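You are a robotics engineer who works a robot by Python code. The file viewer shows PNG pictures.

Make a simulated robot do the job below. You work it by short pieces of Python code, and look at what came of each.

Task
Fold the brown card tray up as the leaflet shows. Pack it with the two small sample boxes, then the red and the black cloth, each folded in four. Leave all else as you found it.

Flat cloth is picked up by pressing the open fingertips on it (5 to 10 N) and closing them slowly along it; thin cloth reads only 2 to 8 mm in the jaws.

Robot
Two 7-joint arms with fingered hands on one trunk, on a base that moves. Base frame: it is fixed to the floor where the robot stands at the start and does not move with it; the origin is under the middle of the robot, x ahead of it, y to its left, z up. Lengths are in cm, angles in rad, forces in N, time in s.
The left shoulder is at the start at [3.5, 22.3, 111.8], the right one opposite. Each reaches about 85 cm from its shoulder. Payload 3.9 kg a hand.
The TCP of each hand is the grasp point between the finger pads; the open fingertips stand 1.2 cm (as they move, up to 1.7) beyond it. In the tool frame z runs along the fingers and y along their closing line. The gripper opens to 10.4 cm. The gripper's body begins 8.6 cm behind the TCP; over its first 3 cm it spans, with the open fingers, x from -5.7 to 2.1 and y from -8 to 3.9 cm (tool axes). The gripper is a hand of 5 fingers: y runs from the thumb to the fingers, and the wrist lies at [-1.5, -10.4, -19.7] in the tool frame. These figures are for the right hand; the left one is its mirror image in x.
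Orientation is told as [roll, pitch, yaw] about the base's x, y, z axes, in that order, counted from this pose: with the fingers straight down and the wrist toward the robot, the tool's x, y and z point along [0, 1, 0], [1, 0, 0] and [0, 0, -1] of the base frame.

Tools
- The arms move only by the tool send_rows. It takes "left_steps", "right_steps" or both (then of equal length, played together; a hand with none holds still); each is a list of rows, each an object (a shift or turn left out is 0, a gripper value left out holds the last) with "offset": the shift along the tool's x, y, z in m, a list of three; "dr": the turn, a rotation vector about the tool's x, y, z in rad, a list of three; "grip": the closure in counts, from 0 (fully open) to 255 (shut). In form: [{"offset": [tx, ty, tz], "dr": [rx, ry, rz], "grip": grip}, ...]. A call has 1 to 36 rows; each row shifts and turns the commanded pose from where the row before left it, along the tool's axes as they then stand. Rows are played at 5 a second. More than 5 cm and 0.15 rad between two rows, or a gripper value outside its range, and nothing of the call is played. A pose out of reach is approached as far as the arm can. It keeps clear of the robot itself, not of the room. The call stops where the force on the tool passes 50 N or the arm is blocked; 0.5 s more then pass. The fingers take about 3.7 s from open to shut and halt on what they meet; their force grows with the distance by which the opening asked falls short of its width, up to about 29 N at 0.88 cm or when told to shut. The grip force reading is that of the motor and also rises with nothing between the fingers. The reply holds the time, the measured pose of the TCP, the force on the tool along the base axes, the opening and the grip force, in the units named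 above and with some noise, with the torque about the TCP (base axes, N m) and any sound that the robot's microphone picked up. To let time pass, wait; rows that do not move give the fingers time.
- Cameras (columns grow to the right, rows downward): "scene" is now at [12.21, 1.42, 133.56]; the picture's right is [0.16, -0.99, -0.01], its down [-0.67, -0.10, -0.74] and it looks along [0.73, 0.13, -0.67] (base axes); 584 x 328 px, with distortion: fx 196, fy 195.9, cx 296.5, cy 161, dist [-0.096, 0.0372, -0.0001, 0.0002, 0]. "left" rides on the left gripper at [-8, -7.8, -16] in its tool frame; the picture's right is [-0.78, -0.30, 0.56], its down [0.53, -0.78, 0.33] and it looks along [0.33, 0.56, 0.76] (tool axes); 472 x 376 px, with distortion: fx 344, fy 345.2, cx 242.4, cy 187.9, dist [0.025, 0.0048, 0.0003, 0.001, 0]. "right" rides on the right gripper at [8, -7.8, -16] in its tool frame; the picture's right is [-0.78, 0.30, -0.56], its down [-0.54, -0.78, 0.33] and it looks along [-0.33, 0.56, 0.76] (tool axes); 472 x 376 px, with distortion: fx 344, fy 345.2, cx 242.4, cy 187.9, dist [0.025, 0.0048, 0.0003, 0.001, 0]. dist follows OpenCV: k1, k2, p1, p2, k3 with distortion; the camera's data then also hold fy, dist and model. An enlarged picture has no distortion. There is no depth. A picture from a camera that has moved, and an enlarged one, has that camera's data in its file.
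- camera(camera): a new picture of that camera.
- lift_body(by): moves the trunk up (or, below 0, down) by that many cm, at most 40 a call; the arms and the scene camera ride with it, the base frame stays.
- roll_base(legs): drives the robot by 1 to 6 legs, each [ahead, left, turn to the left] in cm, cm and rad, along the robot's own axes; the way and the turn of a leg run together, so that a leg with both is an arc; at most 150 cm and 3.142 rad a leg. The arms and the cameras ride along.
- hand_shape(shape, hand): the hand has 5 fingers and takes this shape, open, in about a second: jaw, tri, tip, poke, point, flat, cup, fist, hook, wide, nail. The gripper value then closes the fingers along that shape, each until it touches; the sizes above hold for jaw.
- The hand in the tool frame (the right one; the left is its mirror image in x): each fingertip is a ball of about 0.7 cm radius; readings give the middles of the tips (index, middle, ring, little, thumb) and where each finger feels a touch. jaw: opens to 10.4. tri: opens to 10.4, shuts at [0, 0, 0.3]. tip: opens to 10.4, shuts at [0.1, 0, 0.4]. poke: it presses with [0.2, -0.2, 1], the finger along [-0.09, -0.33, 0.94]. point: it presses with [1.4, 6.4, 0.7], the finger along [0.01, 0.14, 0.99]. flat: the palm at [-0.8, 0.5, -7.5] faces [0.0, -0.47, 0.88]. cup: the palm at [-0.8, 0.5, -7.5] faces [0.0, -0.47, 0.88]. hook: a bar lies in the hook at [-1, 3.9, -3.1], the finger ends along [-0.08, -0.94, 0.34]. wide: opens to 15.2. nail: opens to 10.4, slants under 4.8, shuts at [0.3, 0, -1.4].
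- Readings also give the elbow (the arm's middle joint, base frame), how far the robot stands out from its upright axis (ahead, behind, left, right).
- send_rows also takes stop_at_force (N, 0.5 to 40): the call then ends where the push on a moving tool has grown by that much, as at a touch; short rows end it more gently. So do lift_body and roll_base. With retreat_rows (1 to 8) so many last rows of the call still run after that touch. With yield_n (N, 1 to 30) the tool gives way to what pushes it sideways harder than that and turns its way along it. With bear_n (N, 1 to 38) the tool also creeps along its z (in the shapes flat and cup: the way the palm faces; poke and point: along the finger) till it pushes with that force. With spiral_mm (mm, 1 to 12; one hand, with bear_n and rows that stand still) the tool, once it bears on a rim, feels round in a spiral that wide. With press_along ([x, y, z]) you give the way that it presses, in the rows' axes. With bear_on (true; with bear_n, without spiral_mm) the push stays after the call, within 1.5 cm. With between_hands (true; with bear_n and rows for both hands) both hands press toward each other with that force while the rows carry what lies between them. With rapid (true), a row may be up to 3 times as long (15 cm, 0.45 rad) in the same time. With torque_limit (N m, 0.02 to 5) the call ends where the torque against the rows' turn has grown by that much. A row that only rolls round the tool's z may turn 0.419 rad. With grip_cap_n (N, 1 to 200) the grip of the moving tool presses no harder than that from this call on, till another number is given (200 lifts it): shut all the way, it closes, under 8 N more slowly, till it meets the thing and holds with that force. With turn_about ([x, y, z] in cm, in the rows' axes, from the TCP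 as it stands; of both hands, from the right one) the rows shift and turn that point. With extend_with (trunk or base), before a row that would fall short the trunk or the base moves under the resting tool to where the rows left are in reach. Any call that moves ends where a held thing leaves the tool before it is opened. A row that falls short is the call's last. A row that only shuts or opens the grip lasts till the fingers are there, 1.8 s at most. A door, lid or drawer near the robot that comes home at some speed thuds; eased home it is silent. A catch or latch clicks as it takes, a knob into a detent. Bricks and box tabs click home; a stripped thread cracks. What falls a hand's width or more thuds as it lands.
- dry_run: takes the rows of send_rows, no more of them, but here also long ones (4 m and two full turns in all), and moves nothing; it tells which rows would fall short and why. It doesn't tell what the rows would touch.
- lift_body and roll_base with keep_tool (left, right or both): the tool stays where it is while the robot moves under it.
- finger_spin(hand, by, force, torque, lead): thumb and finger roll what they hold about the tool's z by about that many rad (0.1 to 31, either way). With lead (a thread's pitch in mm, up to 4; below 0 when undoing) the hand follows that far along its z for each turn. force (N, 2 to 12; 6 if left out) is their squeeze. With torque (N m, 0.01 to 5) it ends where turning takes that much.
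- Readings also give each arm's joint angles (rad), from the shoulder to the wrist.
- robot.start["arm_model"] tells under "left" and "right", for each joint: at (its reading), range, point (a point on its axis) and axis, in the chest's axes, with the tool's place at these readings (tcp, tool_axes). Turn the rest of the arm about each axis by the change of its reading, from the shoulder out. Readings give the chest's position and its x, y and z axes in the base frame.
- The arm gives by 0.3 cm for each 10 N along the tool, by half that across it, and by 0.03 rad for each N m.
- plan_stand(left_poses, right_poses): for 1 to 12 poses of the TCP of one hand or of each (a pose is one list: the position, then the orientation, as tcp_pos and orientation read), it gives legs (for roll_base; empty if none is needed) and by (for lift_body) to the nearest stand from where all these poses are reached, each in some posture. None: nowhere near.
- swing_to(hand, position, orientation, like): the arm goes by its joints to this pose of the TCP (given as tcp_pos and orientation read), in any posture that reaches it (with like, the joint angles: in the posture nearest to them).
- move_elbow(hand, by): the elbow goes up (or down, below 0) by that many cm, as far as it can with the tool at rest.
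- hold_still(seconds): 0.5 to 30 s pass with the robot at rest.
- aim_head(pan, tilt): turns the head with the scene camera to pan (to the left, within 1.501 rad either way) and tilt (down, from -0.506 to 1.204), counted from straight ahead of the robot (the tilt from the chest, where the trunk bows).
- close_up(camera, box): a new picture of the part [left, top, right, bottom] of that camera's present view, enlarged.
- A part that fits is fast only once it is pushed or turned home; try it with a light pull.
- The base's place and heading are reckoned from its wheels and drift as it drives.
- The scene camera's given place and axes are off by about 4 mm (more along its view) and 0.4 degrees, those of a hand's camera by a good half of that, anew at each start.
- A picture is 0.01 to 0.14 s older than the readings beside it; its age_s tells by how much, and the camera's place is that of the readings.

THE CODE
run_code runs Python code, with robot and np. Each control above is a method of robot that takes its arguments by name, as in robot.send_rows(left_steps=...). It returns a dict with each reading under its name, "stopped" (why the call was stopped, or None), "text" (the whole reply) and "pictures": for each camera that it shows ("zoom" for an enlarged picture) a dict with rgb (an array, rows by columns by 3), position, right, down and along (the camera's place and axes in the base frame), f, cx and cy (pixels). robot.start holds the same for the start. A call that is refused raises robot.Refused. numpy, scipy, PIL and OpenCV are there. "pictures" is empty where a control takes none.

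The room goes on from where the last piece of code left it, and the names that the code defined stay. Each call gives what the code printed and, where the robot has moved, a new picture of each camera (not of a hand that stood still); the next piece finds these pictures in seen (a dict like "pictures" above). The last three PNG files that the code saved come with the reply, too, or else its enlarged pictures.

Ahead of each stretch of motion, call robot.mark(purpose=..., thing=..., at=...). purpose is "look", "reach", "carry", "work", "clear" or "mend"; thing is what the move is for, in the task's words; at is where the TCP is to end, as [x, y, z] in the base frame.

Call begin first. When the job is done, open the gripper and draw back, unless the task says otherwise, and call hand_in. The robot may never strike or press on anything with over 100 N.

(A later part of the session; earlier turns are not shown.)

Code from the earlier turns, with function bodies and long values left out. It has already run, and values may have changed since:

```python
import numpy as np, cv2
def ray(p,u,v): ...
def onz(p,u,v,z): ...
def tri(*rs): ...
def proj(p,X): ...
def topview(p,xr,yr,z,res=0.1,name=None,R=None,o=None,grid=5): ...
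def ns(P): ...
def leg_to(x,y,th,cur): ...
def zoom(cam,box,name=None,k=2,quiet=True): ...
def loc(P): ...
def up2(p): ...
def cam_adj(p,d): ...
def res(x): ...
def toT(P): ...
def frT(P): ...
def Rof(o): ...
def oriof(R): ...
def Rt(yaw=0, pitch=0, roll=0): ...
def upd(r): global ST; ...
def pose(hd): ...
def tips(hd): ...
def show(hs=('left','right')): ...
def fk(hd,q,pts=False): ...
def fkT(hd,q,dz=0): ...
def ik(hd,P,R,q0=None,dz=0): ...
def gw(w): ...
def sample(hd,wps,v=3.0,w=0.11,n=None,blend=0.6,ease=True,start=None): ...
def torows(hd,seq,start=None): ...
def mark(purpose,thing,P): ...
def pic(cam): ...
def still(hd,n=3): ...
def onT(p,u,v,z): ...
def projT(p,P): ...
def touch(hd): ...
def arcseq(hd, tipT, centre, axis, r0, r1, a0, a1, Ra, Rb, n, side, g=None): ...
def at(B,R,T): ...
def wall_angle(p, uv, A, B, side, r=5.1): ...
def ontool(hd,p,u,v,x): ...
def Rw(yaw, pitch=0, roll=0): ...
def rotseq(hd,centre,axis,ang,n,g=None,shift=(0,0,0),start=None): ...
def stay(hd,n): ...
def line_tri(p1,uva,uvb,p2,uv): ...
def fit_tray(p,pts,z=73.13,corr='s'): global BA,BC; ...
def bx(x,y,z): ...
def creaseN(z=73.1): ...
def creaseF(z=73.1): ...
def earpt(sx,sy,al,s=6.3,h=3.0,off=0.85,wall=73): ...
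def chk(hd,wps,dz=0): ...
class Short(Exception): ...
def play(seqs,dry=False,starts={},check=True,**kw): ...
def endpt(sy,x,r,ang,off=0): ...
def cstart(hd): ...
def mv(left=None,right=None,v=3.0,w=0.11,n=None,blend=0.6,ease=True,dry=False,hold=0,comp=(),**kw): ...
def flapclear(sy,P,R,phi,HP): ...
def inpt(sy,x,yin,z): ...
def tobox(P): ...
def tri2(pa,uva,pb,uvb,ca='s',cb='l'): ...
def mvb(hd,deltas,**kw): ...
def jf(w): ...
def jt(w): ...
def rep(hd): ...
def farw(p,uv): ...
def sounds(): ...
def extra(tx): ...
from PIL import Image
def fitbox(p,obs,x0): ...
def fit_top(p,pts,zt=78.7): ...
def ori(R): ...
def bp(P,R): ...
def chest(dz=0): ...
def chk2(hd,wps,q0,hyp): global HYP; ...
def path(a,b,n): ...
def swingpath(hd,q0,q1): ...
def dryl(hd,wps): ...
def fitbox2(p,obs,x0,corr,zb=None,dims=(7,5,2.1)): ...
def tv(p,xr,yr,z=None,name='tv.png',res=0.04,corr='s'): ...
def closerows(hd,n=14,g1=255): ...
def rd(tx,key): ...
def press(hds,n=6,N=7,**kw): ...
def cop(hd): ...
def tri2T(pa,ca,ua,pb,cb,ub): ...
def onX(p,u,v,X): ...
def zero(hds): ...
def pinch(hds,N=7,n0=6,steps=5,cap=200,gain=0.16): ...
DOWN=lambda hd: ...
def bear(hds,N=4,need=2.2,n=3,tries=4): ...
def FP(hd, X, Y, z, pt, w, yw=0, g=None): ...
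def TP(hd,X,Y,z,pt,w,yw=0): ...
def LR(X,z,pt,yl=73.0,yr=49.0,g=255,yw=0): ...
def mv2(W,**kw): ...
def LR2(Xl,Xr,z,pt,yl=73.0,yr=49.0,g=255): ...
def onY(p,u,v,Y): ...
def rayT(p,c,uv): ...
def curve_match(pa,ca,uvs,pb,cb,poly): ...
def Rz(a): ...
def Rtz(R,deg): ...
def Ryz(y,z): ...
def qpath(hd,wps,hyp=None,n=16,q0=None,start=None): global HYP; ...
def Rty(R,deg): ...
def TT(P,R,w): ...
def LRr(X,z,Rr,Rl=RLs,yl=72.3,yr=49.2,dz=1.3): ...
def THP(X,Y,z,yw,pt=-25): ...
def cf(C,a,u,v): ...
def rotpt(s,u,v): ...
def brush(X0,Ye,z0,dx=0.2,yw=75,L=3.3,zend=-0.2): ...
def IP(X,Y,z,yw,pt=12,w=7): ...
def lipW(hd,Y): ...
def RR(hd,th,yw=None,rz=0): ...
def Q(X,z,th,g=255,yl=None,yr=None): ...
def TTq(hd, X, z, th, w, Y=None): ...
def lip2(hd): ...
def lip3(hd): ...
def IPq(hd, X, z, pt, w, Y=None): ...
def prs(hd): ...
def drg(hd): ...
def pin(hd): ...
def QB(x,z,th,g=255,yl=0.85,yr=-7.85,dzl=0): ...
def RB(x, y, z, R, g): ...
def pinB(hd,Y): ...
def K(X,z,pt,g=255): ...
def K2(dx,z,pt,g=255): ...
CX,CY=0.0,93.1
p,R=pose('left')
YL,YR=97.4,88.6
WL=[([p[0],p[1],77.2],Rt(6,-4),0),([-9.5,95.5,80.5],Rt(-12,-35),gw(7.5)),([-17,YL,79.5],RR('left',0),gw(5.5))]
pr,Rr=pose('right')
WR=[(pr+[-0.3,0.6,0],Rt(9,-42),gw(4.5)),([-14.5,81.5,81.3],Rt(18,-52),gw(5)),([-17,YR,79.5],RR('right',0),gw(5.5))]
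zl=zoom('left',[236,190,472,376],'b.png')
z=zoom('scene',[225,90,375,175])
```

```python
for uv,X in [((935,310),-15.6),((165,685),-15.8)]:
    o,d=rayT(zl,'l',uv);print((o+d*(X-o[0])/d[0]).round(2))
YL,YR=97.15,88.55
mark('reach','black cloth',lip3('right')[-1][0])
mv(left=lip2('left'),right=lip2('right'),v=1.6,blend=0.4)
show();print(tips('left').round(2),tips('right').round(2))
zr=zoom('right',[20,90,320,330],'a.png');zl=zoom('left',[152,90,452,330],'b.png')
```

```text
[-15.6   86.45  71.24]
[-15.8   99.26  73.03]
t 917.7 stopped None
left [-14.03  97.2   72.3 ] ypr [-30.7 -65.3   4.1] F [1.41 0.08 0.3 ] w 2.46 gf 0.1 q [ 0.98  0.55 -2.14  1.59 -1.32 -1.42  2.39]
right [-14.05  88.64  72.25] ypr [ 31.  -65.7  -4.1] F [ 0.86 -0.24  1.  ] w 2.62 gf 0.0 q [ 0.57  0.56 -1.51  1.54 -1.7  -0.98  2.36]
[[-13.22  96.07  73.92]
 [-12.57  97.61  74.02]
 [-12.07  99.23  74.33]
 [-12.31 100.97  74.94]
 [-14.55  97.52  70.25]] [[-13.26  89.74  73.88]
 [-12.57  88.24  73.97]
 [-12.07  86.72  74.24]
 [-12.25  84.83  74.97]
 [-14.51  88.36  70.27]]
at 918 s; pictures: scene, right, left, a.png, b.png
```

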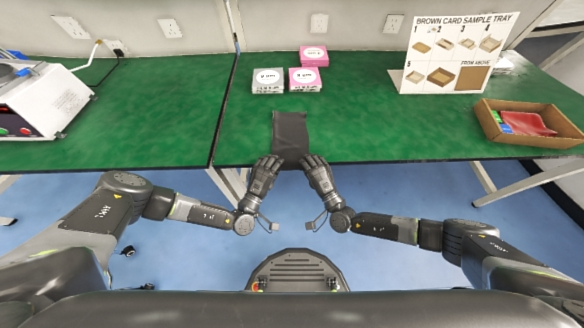

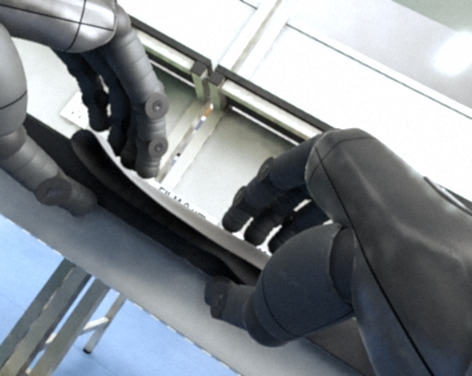

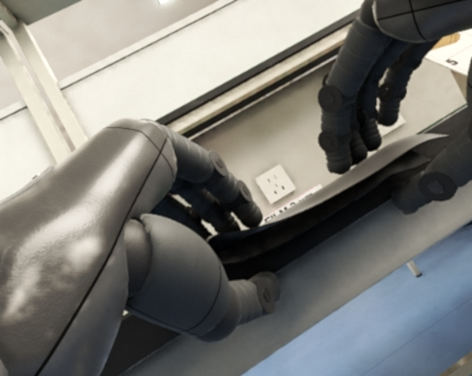

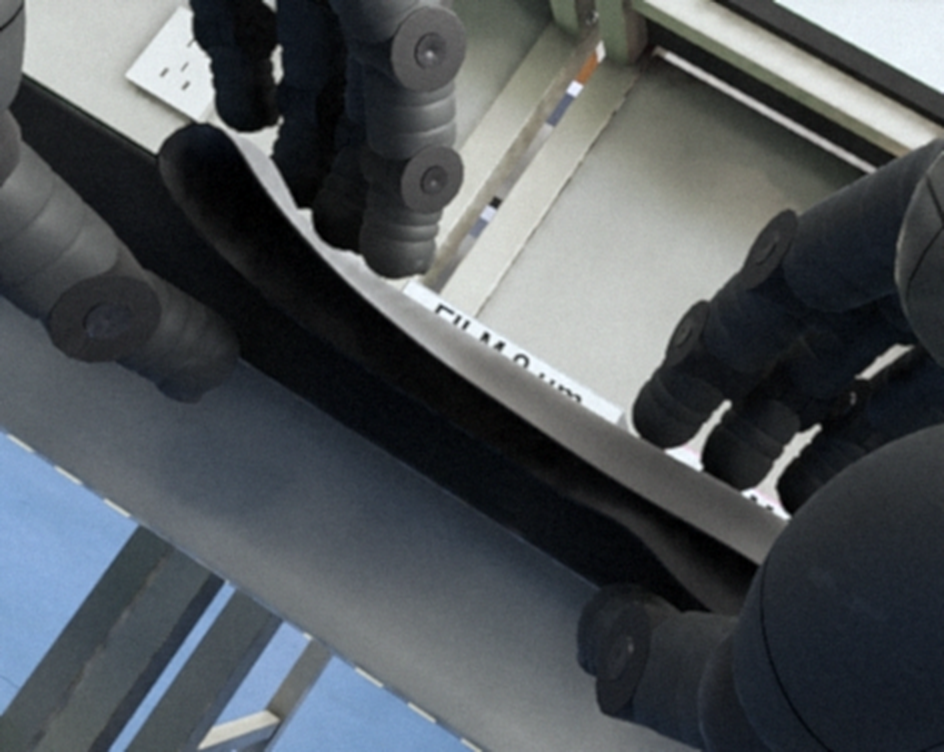

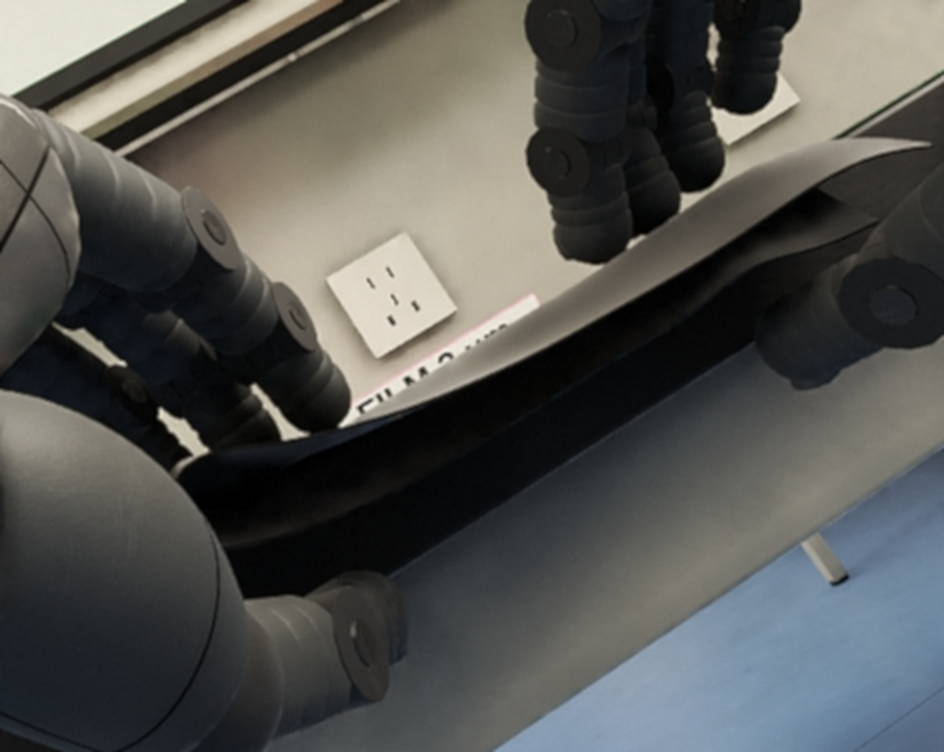

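```python
mv(left=lip3('left'),right=lip3('right'),n=7,hold=4,grip_cap_n=10,blend=0.3)
show();print(tips('left').round(2),tips('right').round(2))
def bright(p,name): Image.fromarray(np.clip((p['rgb'].astype(float)/255)**0.55*300,0,255).astype('uint8')).save(name)
zr=zoom('right',[20,90,320,330]);zl=zoom('left',[152,90,452,330]);bright(zr,'a.png');bright(zl,'b.png')
```

```text
t 920.4 stopped None
left [-14.76  97.13  73.73] ypr [-28.5 -63.2   1.7] F [ 1.57 -0.2   2.  ] w 0.0 gf 9.8 q [ 1.02  0.59 -2.16  1.69 -1.27 -1.4   2.34]
right [-14.75  88.52  73.74] ypr [ 27.7 -63.2  -0.8] F [0.83 0.33 1.  ] w 0.51 gf 9.7 q [ 0.56  0.61 -1.48  1.66 -1.6  -0.93  2.26]
[[-14.45  96.3   73.8 ]
 [-13.69  97.91  73.82]
 [-13.38  99.62  73.68]
 [-13.7  101.4   74.55]
 [-14.78  97.12  72.73]] [[-14.28  89.34  74.38]
 [-13.62  87.8   74.33]
 [-13.3   86.2   74.14]
 [-13.44  84.32  74.99]
 [-14.88  88.6   73.36]]
at 920 s; pictures: scene, right, left, a.png, b.png
```

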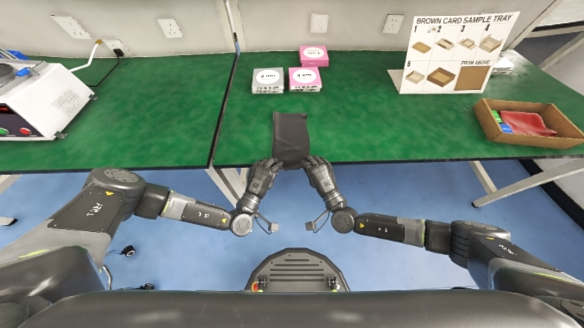

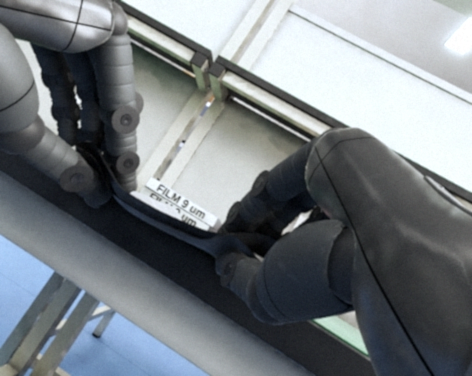

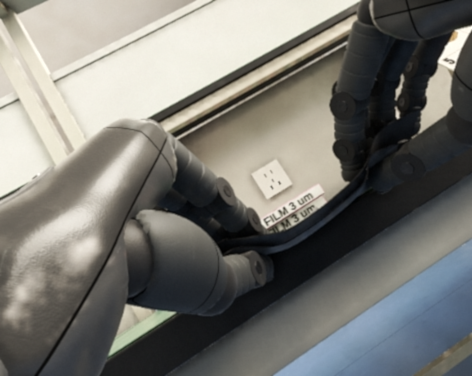

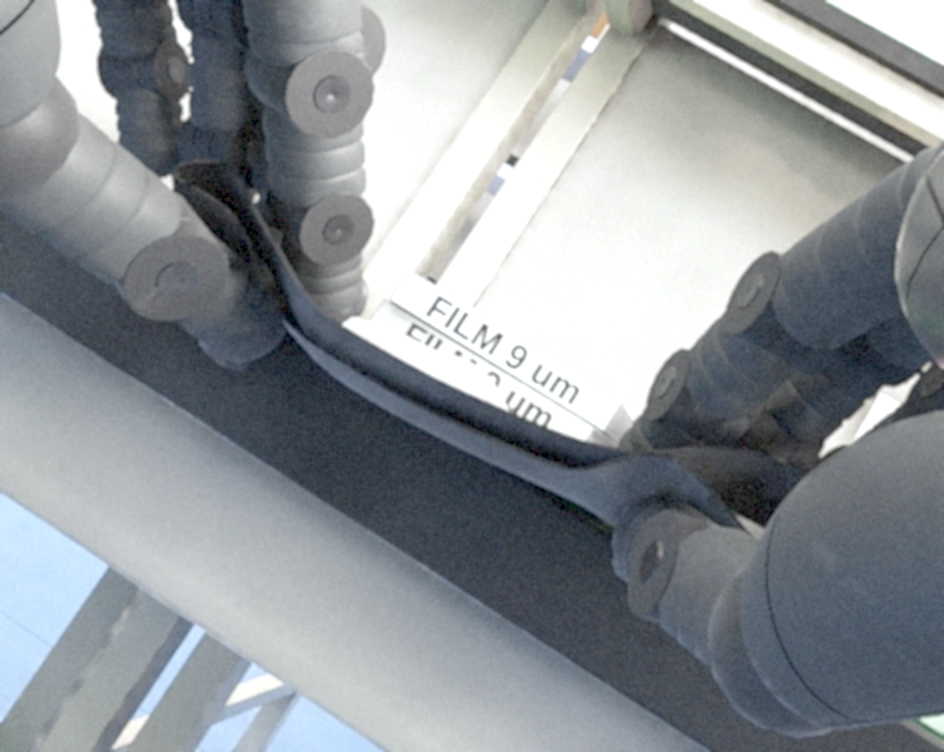

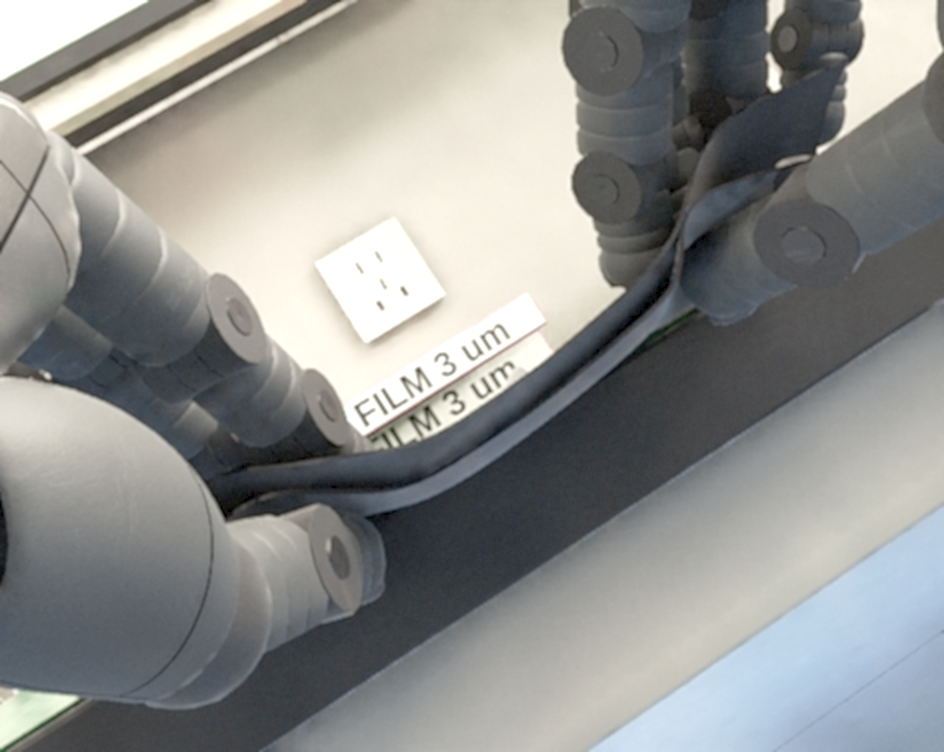

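```python
YL,YR=97.35,88.35
mark('work','black cloth',[-18,YR,99.3])
mv2([Q(-15,77,4),Q(-16,89,25),Q(-18,99.3,45)],v=2.0)
show()
z=zoom('scene',[220,80,370,190]);bright(z,'a.png')
```

```text
t 923.9 stopped None
left [-17.92  97.36  99.26] ypr [-13.  -18.9 -20.1] F [ 0.76 -2.29 -0.3 ] w 0.0 gf 10.2 q [ 2.01  0.91 -1.92  2.45  0.61 -0.96  1.82]
right [-17.89  88.49  99.23] ypr [ 13.3 -18.7  19.8] F [0.13 2.84 0.7 ] w 0.53 gf 10.3 q [ 1.36  0.76 -1.2   2.39  0.67 -1.26  1.42]
at 924 s; pictures: scene, right, left, a.png
```

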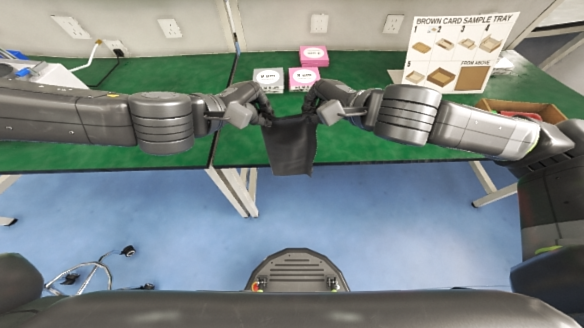

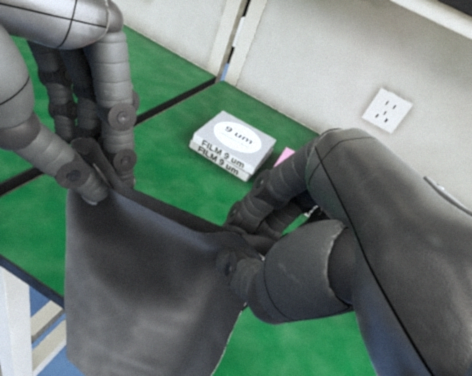

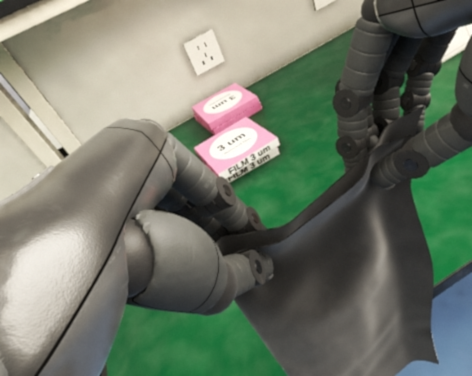

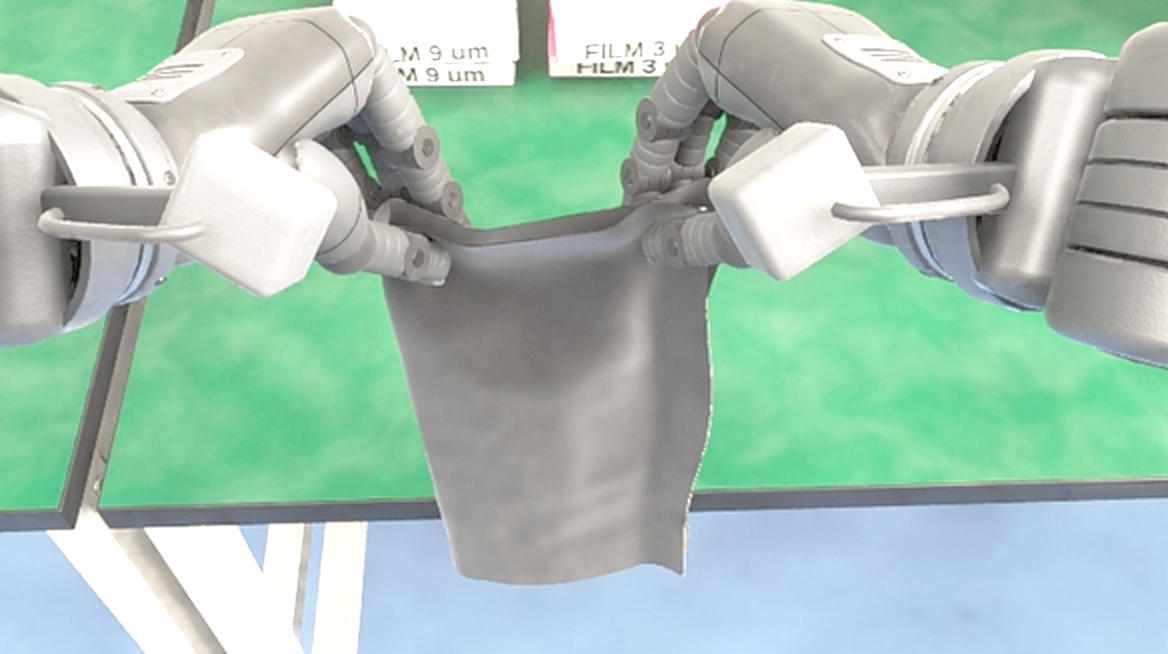

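```python
mark('work','black cloth',[3.7,YR,85.5])
mv2([Q(-17.2,92.5,45),Q(-8,89.5,45),Q(3.7,85.5,45)],v=1.5)
show()
z=zoom('scene',[220,80,370,190]);bright(z,'a.png');tv(z,(-22,18),(72,114))
```

```text
t 929.0 stopped None
left [ 3.77 97.29 85.64] ypr [-13.  -19.3 -20.1] F [ 0.56 -2.38  0.3 ] w 0.0 gf 9.6 q [ 1.68  0.59 -2.    1.54  0.42 -0.38  1.76]
right [ 3.76 88.37 85.7 ] ypr [ 12.9 -19.4  19.8] F [0.1  3.26 0.5 ] w 0.53 gf 9.7 q [ 1.28  0.52 -1.39  1.48  0.67 -0.6   1.06]
at 929 s; pictures: scene, right, left, a.png, tv.png
```

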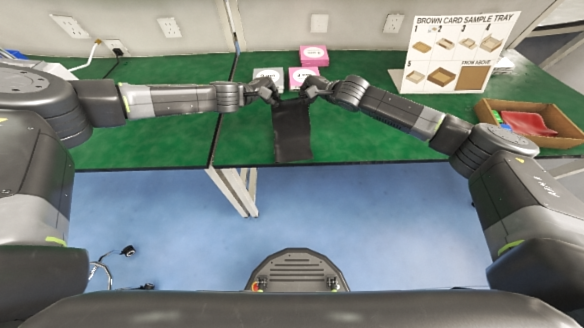

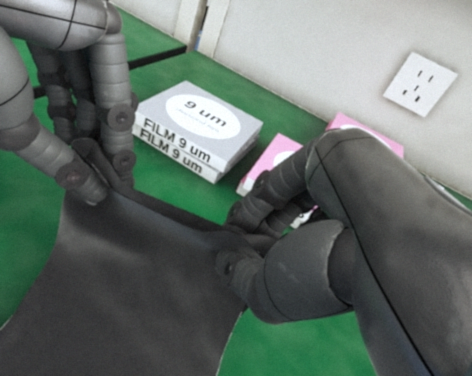

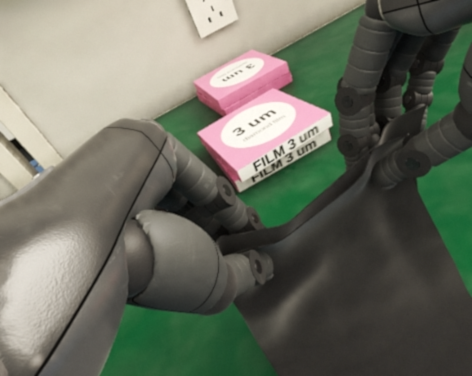

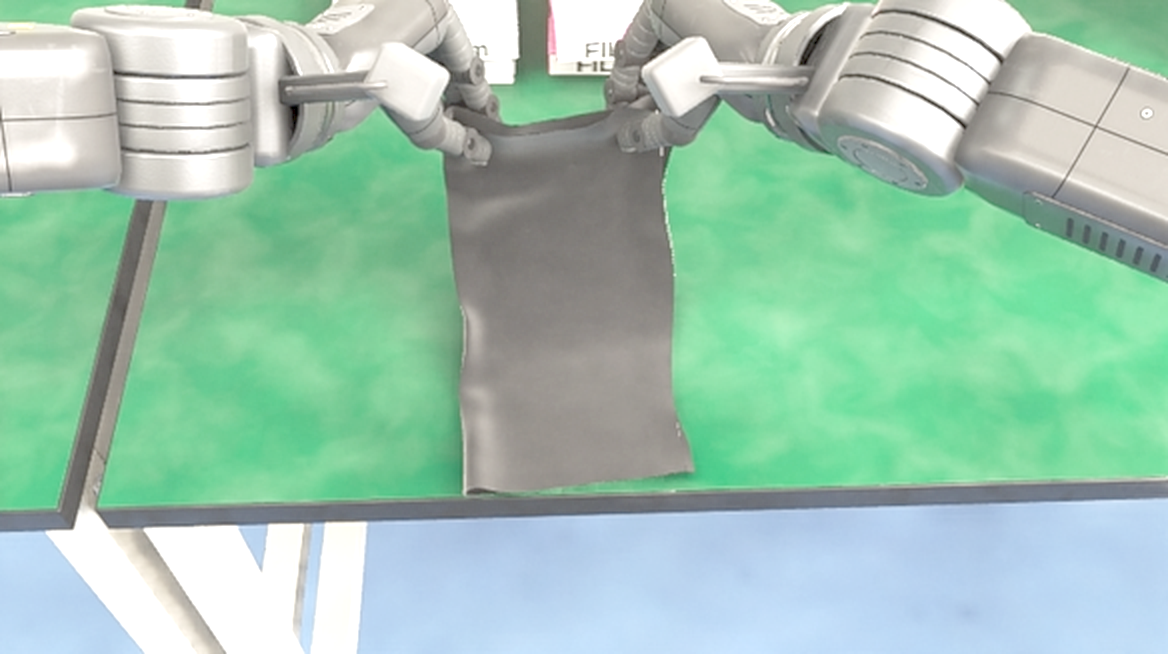

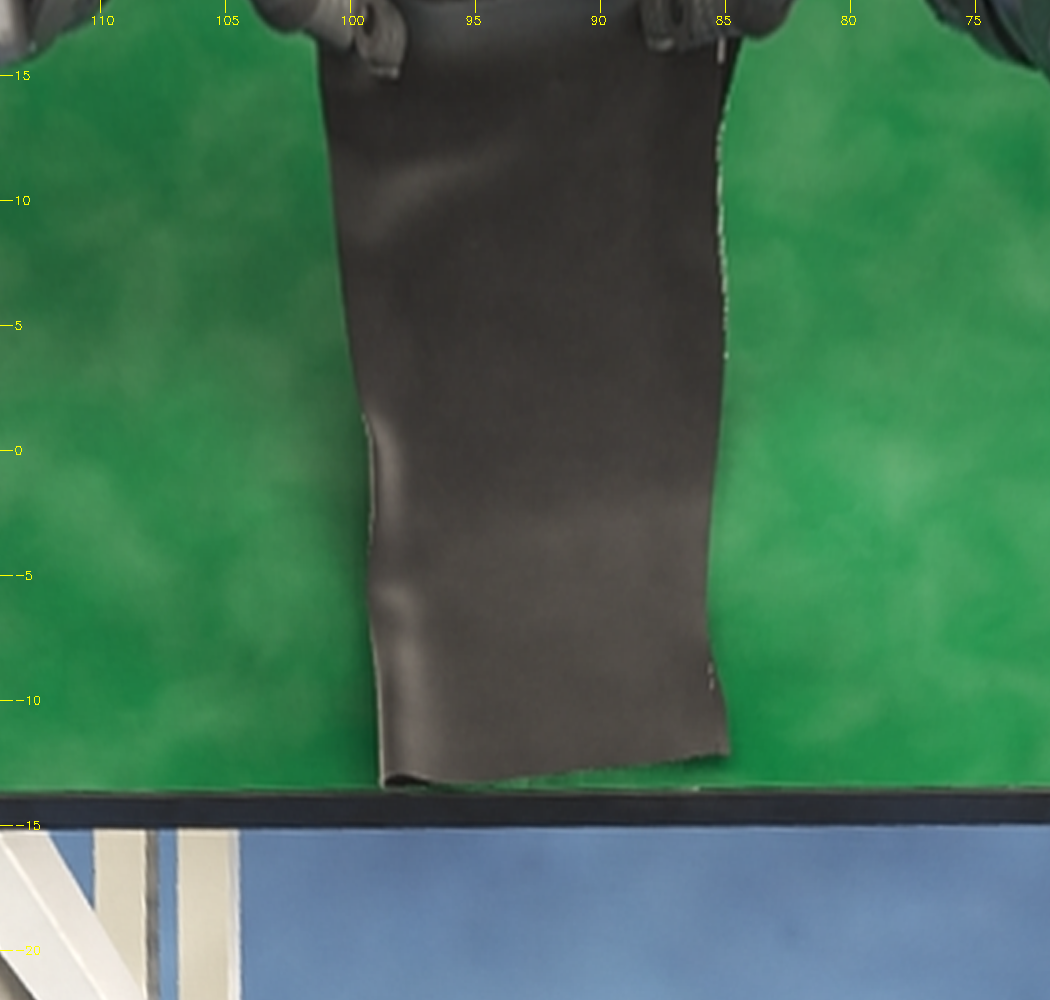

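```python
YL,YR=96.8,87.85
def Q2(Xl,Xr,z,th,g=255): return ([Xl,YL,z],RR('left',th),g),([Xr,YR,z],RR('right',th),g)
mark('work','black cloth',[-10.5,YR,75.7])
mv2([Q(0.8,84.1,45),Q(-4,82.4,38),Q2(-8.7,-8.2,79.1,31)],v=1.2)
show()
z=zoom('scene',[240,110,340,180]);bright(z,'a.png');tv(z,(-22,8),(78,108))
```

```text
t 932.6 stopped None
left [-8.73 96.79 78.96] ypr [-14.6 -32.6 -16.2] F [ 1.05 -3.62  0.1 ] w 0.0 gf 10.2 q [ 1.19  0.77 -1.78  1.95 -0.42 -0.79  2.  ]
right [-8.13 87.83 79.09] ypr [ 14.8 -32.5  16.3] F [-0.05  4.74  0.5 ] w 0.53 gf 10.0 q [ 0.75  0.66 -1.2   1.89 -0.18 -0.64  1.4 ]
at 933 s; pictures: scene, right, left, a.png, tv.png
```

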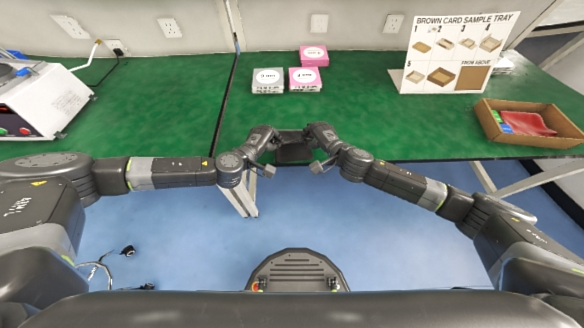

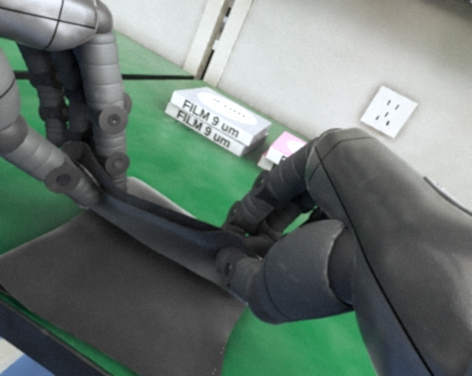

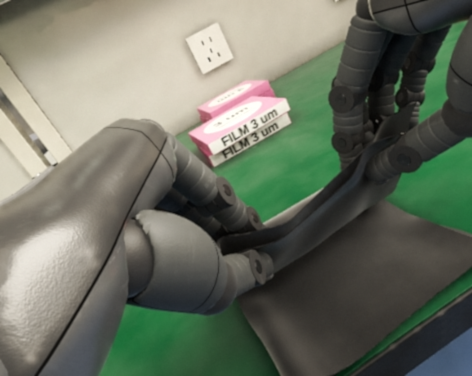

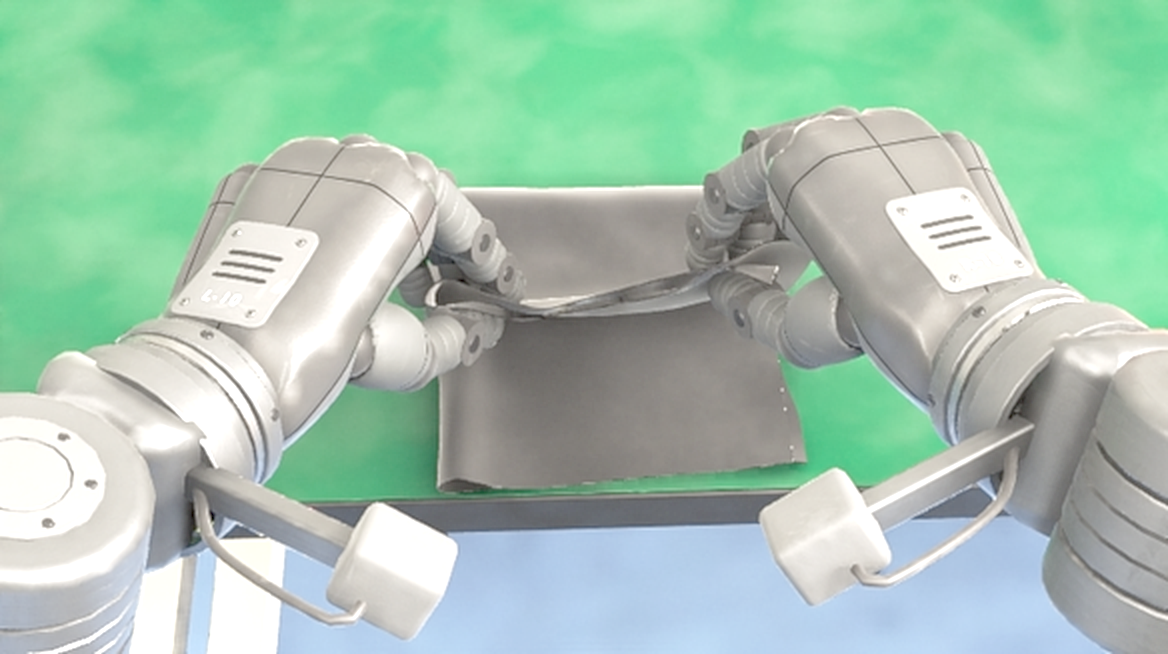

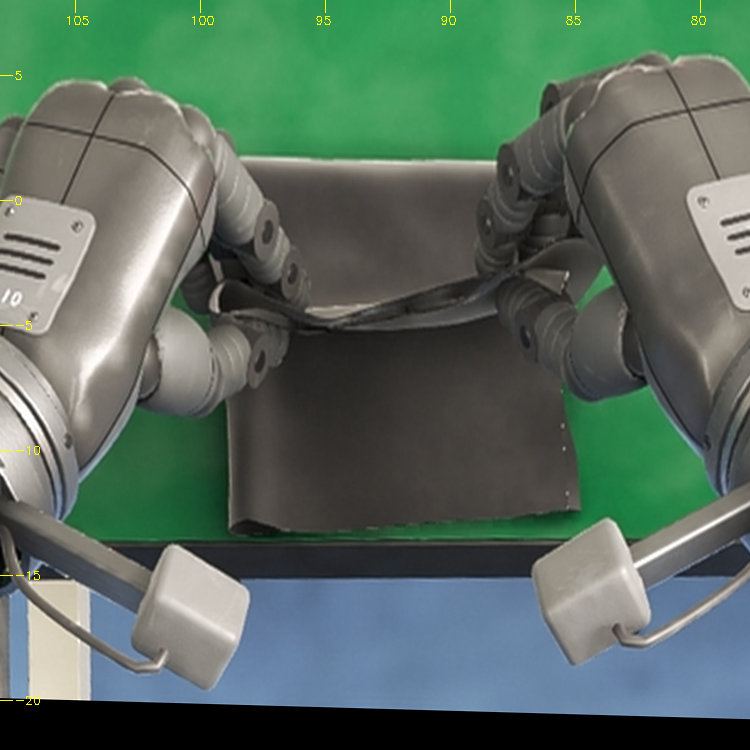

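```python
YL,YR=96.7,88.0
mark('work','black cloth',[-10.9,YR,75.7])
mv2([Q2(-11.95,-10.95,75.7,26)],v=0.8)
z=zoom('scene',[240,110,340,180]);bright(z,'a.png')
mark('clear','black cloth',[-15.3,YR,76])
mv2([Q2(-11.85,-10.85,76.1,26,gw(2.0))],n=4,ease=False,hold=1)
mv2([Q2(-13.4,-12.6,76.1,24,gw(2.4)),Q2(-14.9,-14.3,76.1,20,gw(3.2))],v=0.8)
show();print(tips('left').round(2),tips('right').round(2))
z=zoom('scene',[240,110,340,180]);bright(z,'b.png');tv(z,(-22,8),(78,108))
```

```text
t 937.7 stopped None
left [-14.94  96.73  76.1 ] ypr [-16.9 -43.6 -12.1] F [1.13 0.06 0.  ] w 3.21 gf 0.0 q [ 0.96  0.77 -1.82  1.99 -0.89 -1.    2.09]
right [-14.36  88.01  76.11] ypr [ 16.9 -43.2  12.5] F [0.56 0.03 1.  ] w 3.08 gf 0.0 q [ 0.36  0.63 -1.04  1.94 -0.8  -0.56  1.57]
[[-13.34  95.59  77.42]
 [-12.69  97.06  77.27]
 [-12.18  98.72  77.31]
 [-12.16 100.4   78.01]
 [-16.45  97.15  74.22]] [[-12.7   89.19  77.47]
 [-12.06  87.72  77.24]
 [-11.49  86.2   77.26]
 [-11.47  84.27  77.98]
 [-15.7   87.61  74.36]]
at 938 s; pictures: scene, right, left, a.png, b.png, tv.png
```

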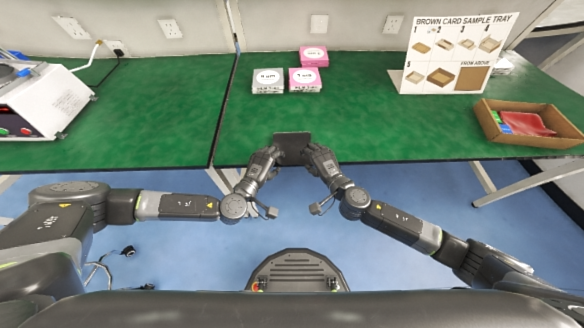

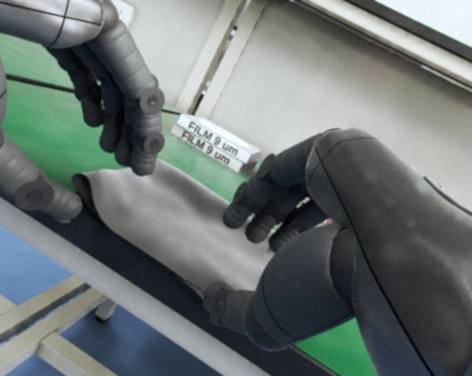

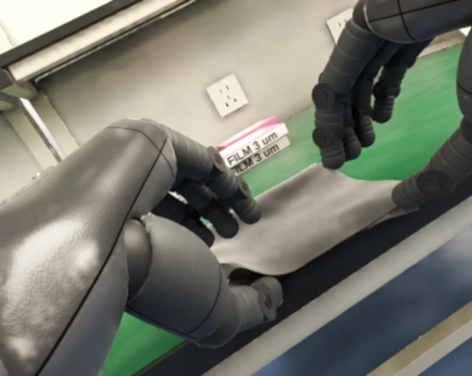

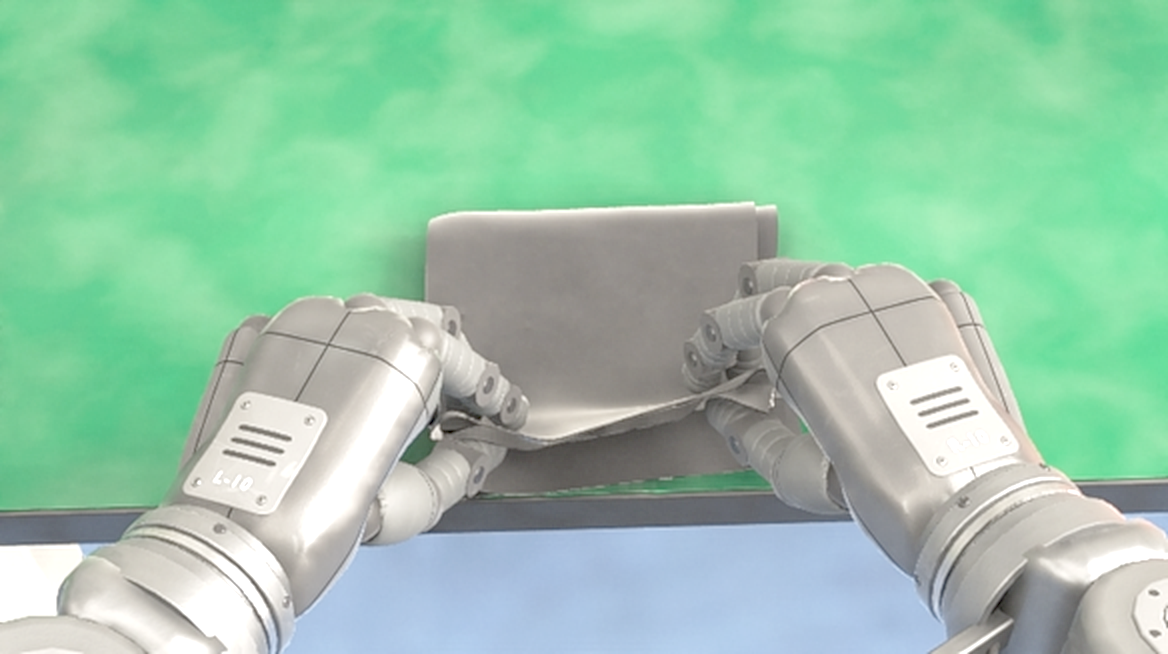

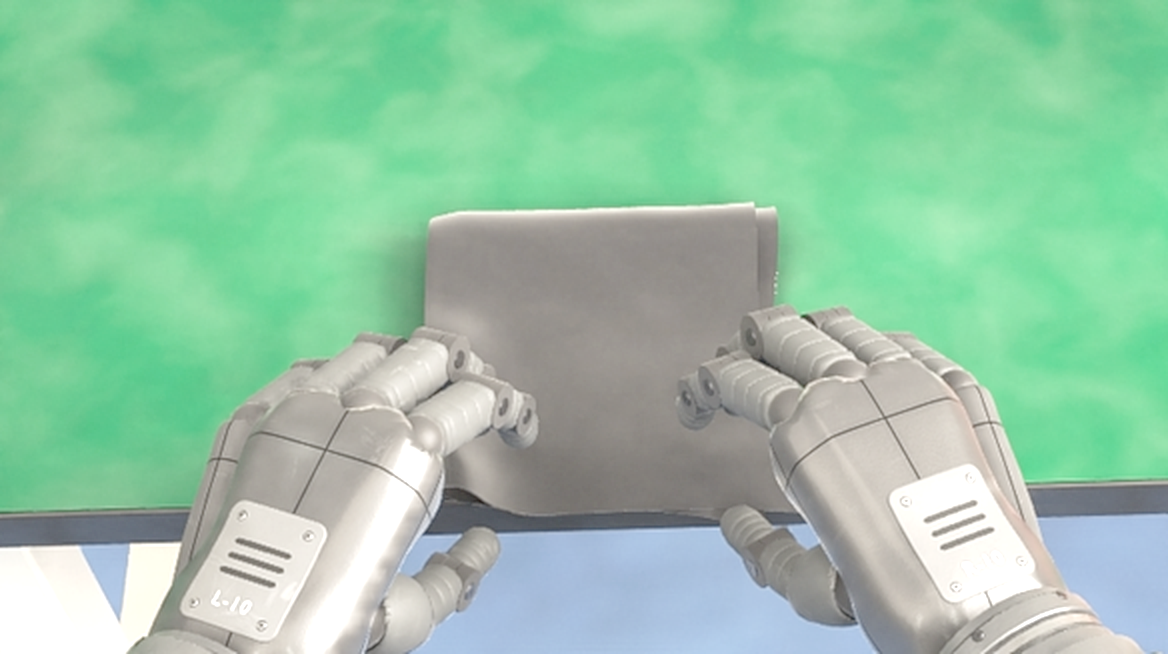

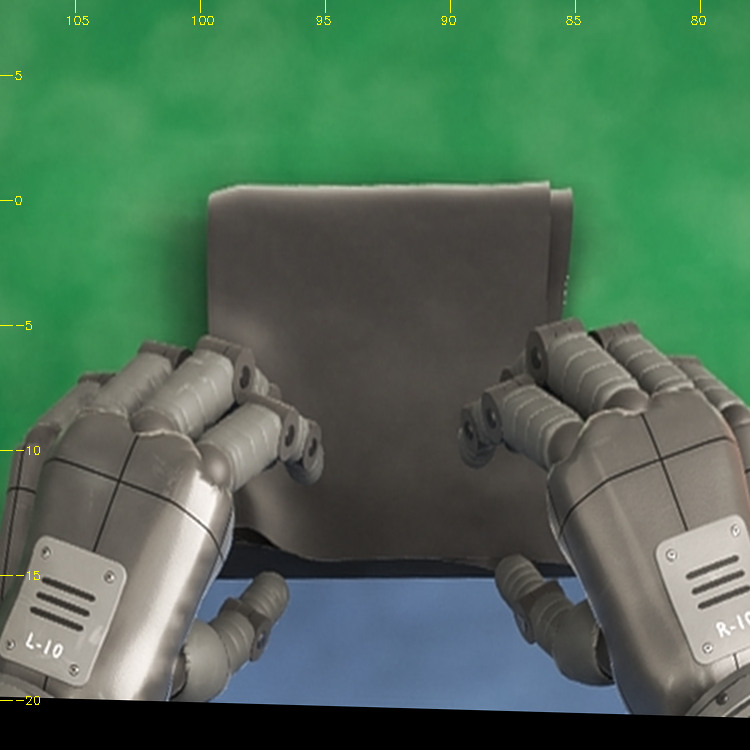

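```python
YL,YR=96.65,88.1
def prs(hd): return [IPq(hd,-11.8,76.6,-47,5.8),IPq(hd,-10.55,75.2,-48,6.4),IPq(hd,-10.55,73.9,-48,6.4)]
for w_ in prs('right'): print((w_[0]+w_[1]@[0,-10.4*(1-w_[2]/255)/2-0.78,0.3]).round(2))
mark('reach','black cloth',prs('right')[-1][0])
zero(['left','right'])
mv(left=prs('left'),right=prs('right'),v=1.2,blend=0.3,hold=1)
show();print(tips('left').round(2),tips('right').round(2))
```

```text
[-15.97  87.06  71.33]
[-15.    86.99  69.39]
[-15.    86.99  68.09]
t 940.0 stopped None
left [-12.84  96.62  71.32] ypr [-27.2 -47.9   0.1] F [1.18 0.42 0.7 ] w 6.27 gf 0.1 q [ 0.91  0.68 -1.85  1.76 -1.08 -1.    2.14]
right [-12.8   88.1   71.28] ypr [ 26.7 -48.3   0.3] F [ 0.23 -0.34  1.9 ] w 6.38 gf 0.0 q [ 0.27  0.51 -0.95  1.72 -1.29 -0.4   1.79]
[[-10.56  94.79  74.03]
 [ -9.85  96.26  73.99]
 [ -9.17  97.86  74.1 ]
 [ -9.24  99.64  75.29]
 [-15.06  97.78  68.18]] [[-10.47  89.96  73.98]
 [ -9.67  88.43  73.91]
 [ -9.11  86.87  74.1 ]
 [ -9.35  85.14  75.2 ]
 [-15.    86.97  68.08]]
at 940 s; pictures: scene, right, left
```

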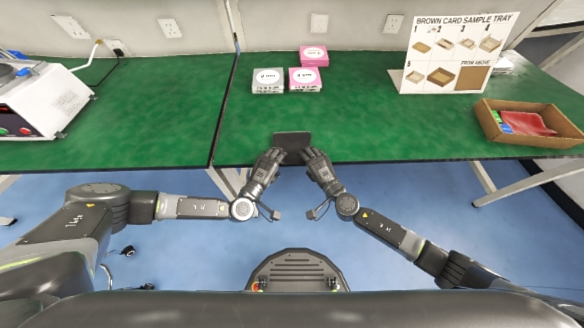

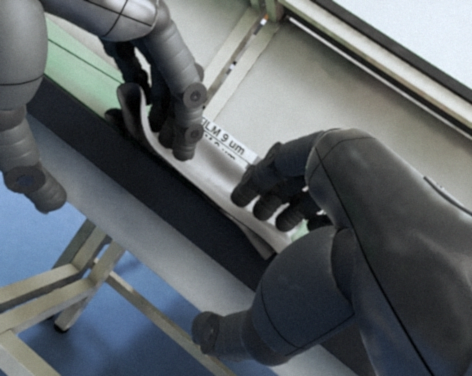

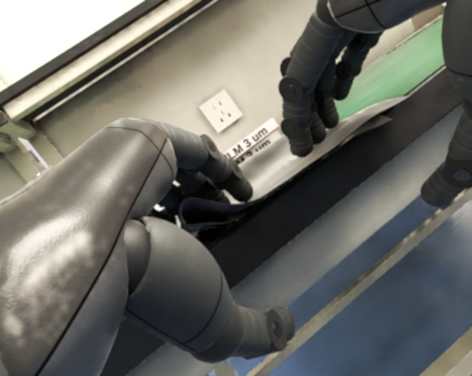

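```python
def drg(hd):
    z=73.8
    Y=(YR+0.2) if hd=='right' else (YL-0.2)
    return [IPq(hd,-10.65,z,-49,6.3),IPq(hd,-13.2,z,-65,4.4,Y)]
mark('work','black cloth',drg('right')[-1][0])
mv(left=drg('left'),right=drg('right'),n=9,blend=0.15)
show();print(tips('left').round(2),tips('right').round(2))
zr=zoom('right',[20,90,320,330]);zl=zoom('left',[152,90,452,330]);bright(zr,'a.png');bright(zl,'b.png')
z=zoom('scene',[240,110,340,180]);tv(z,(-22,8),(78,108))
```

```text
t 942.3 stopped None
left [-14.34  96.41  71.32] ypr [-26.7 -65.1  -0.1] F [1.35 0.   1.5 ] w 4.51 gf 0.0 q [ 0.79  0.59 -1.88  1.55 -1.46 -1.26  2.39]
right [-14.31  88.28  71.35] ypr [ 27.5 -64.9  -0.7] F [1.04 0.41 2.6 ] w 4.42 gf 0.1 q [ 0.3   0.51 -1.12  1.52 -1.98 -0.75  2.47]
[[-13.15  95.12  73.8 ]
 [-12.32  96.67  73.86]
 [-11.86  98.29  73.93]
 [-12.18 100.    74.7 ]
 [-15.16  96.86  68.61]] [[-13.16  89.6   73.91]
 [-12.42  88.03  73.86]
 [-11.92  86.37  74.04]
 [-12.17  84.65  74.66]
 [-15.12  87.8   68.56]]
at 943 s; pictures: scene, right, left, a.png, b.png, tv.png
```

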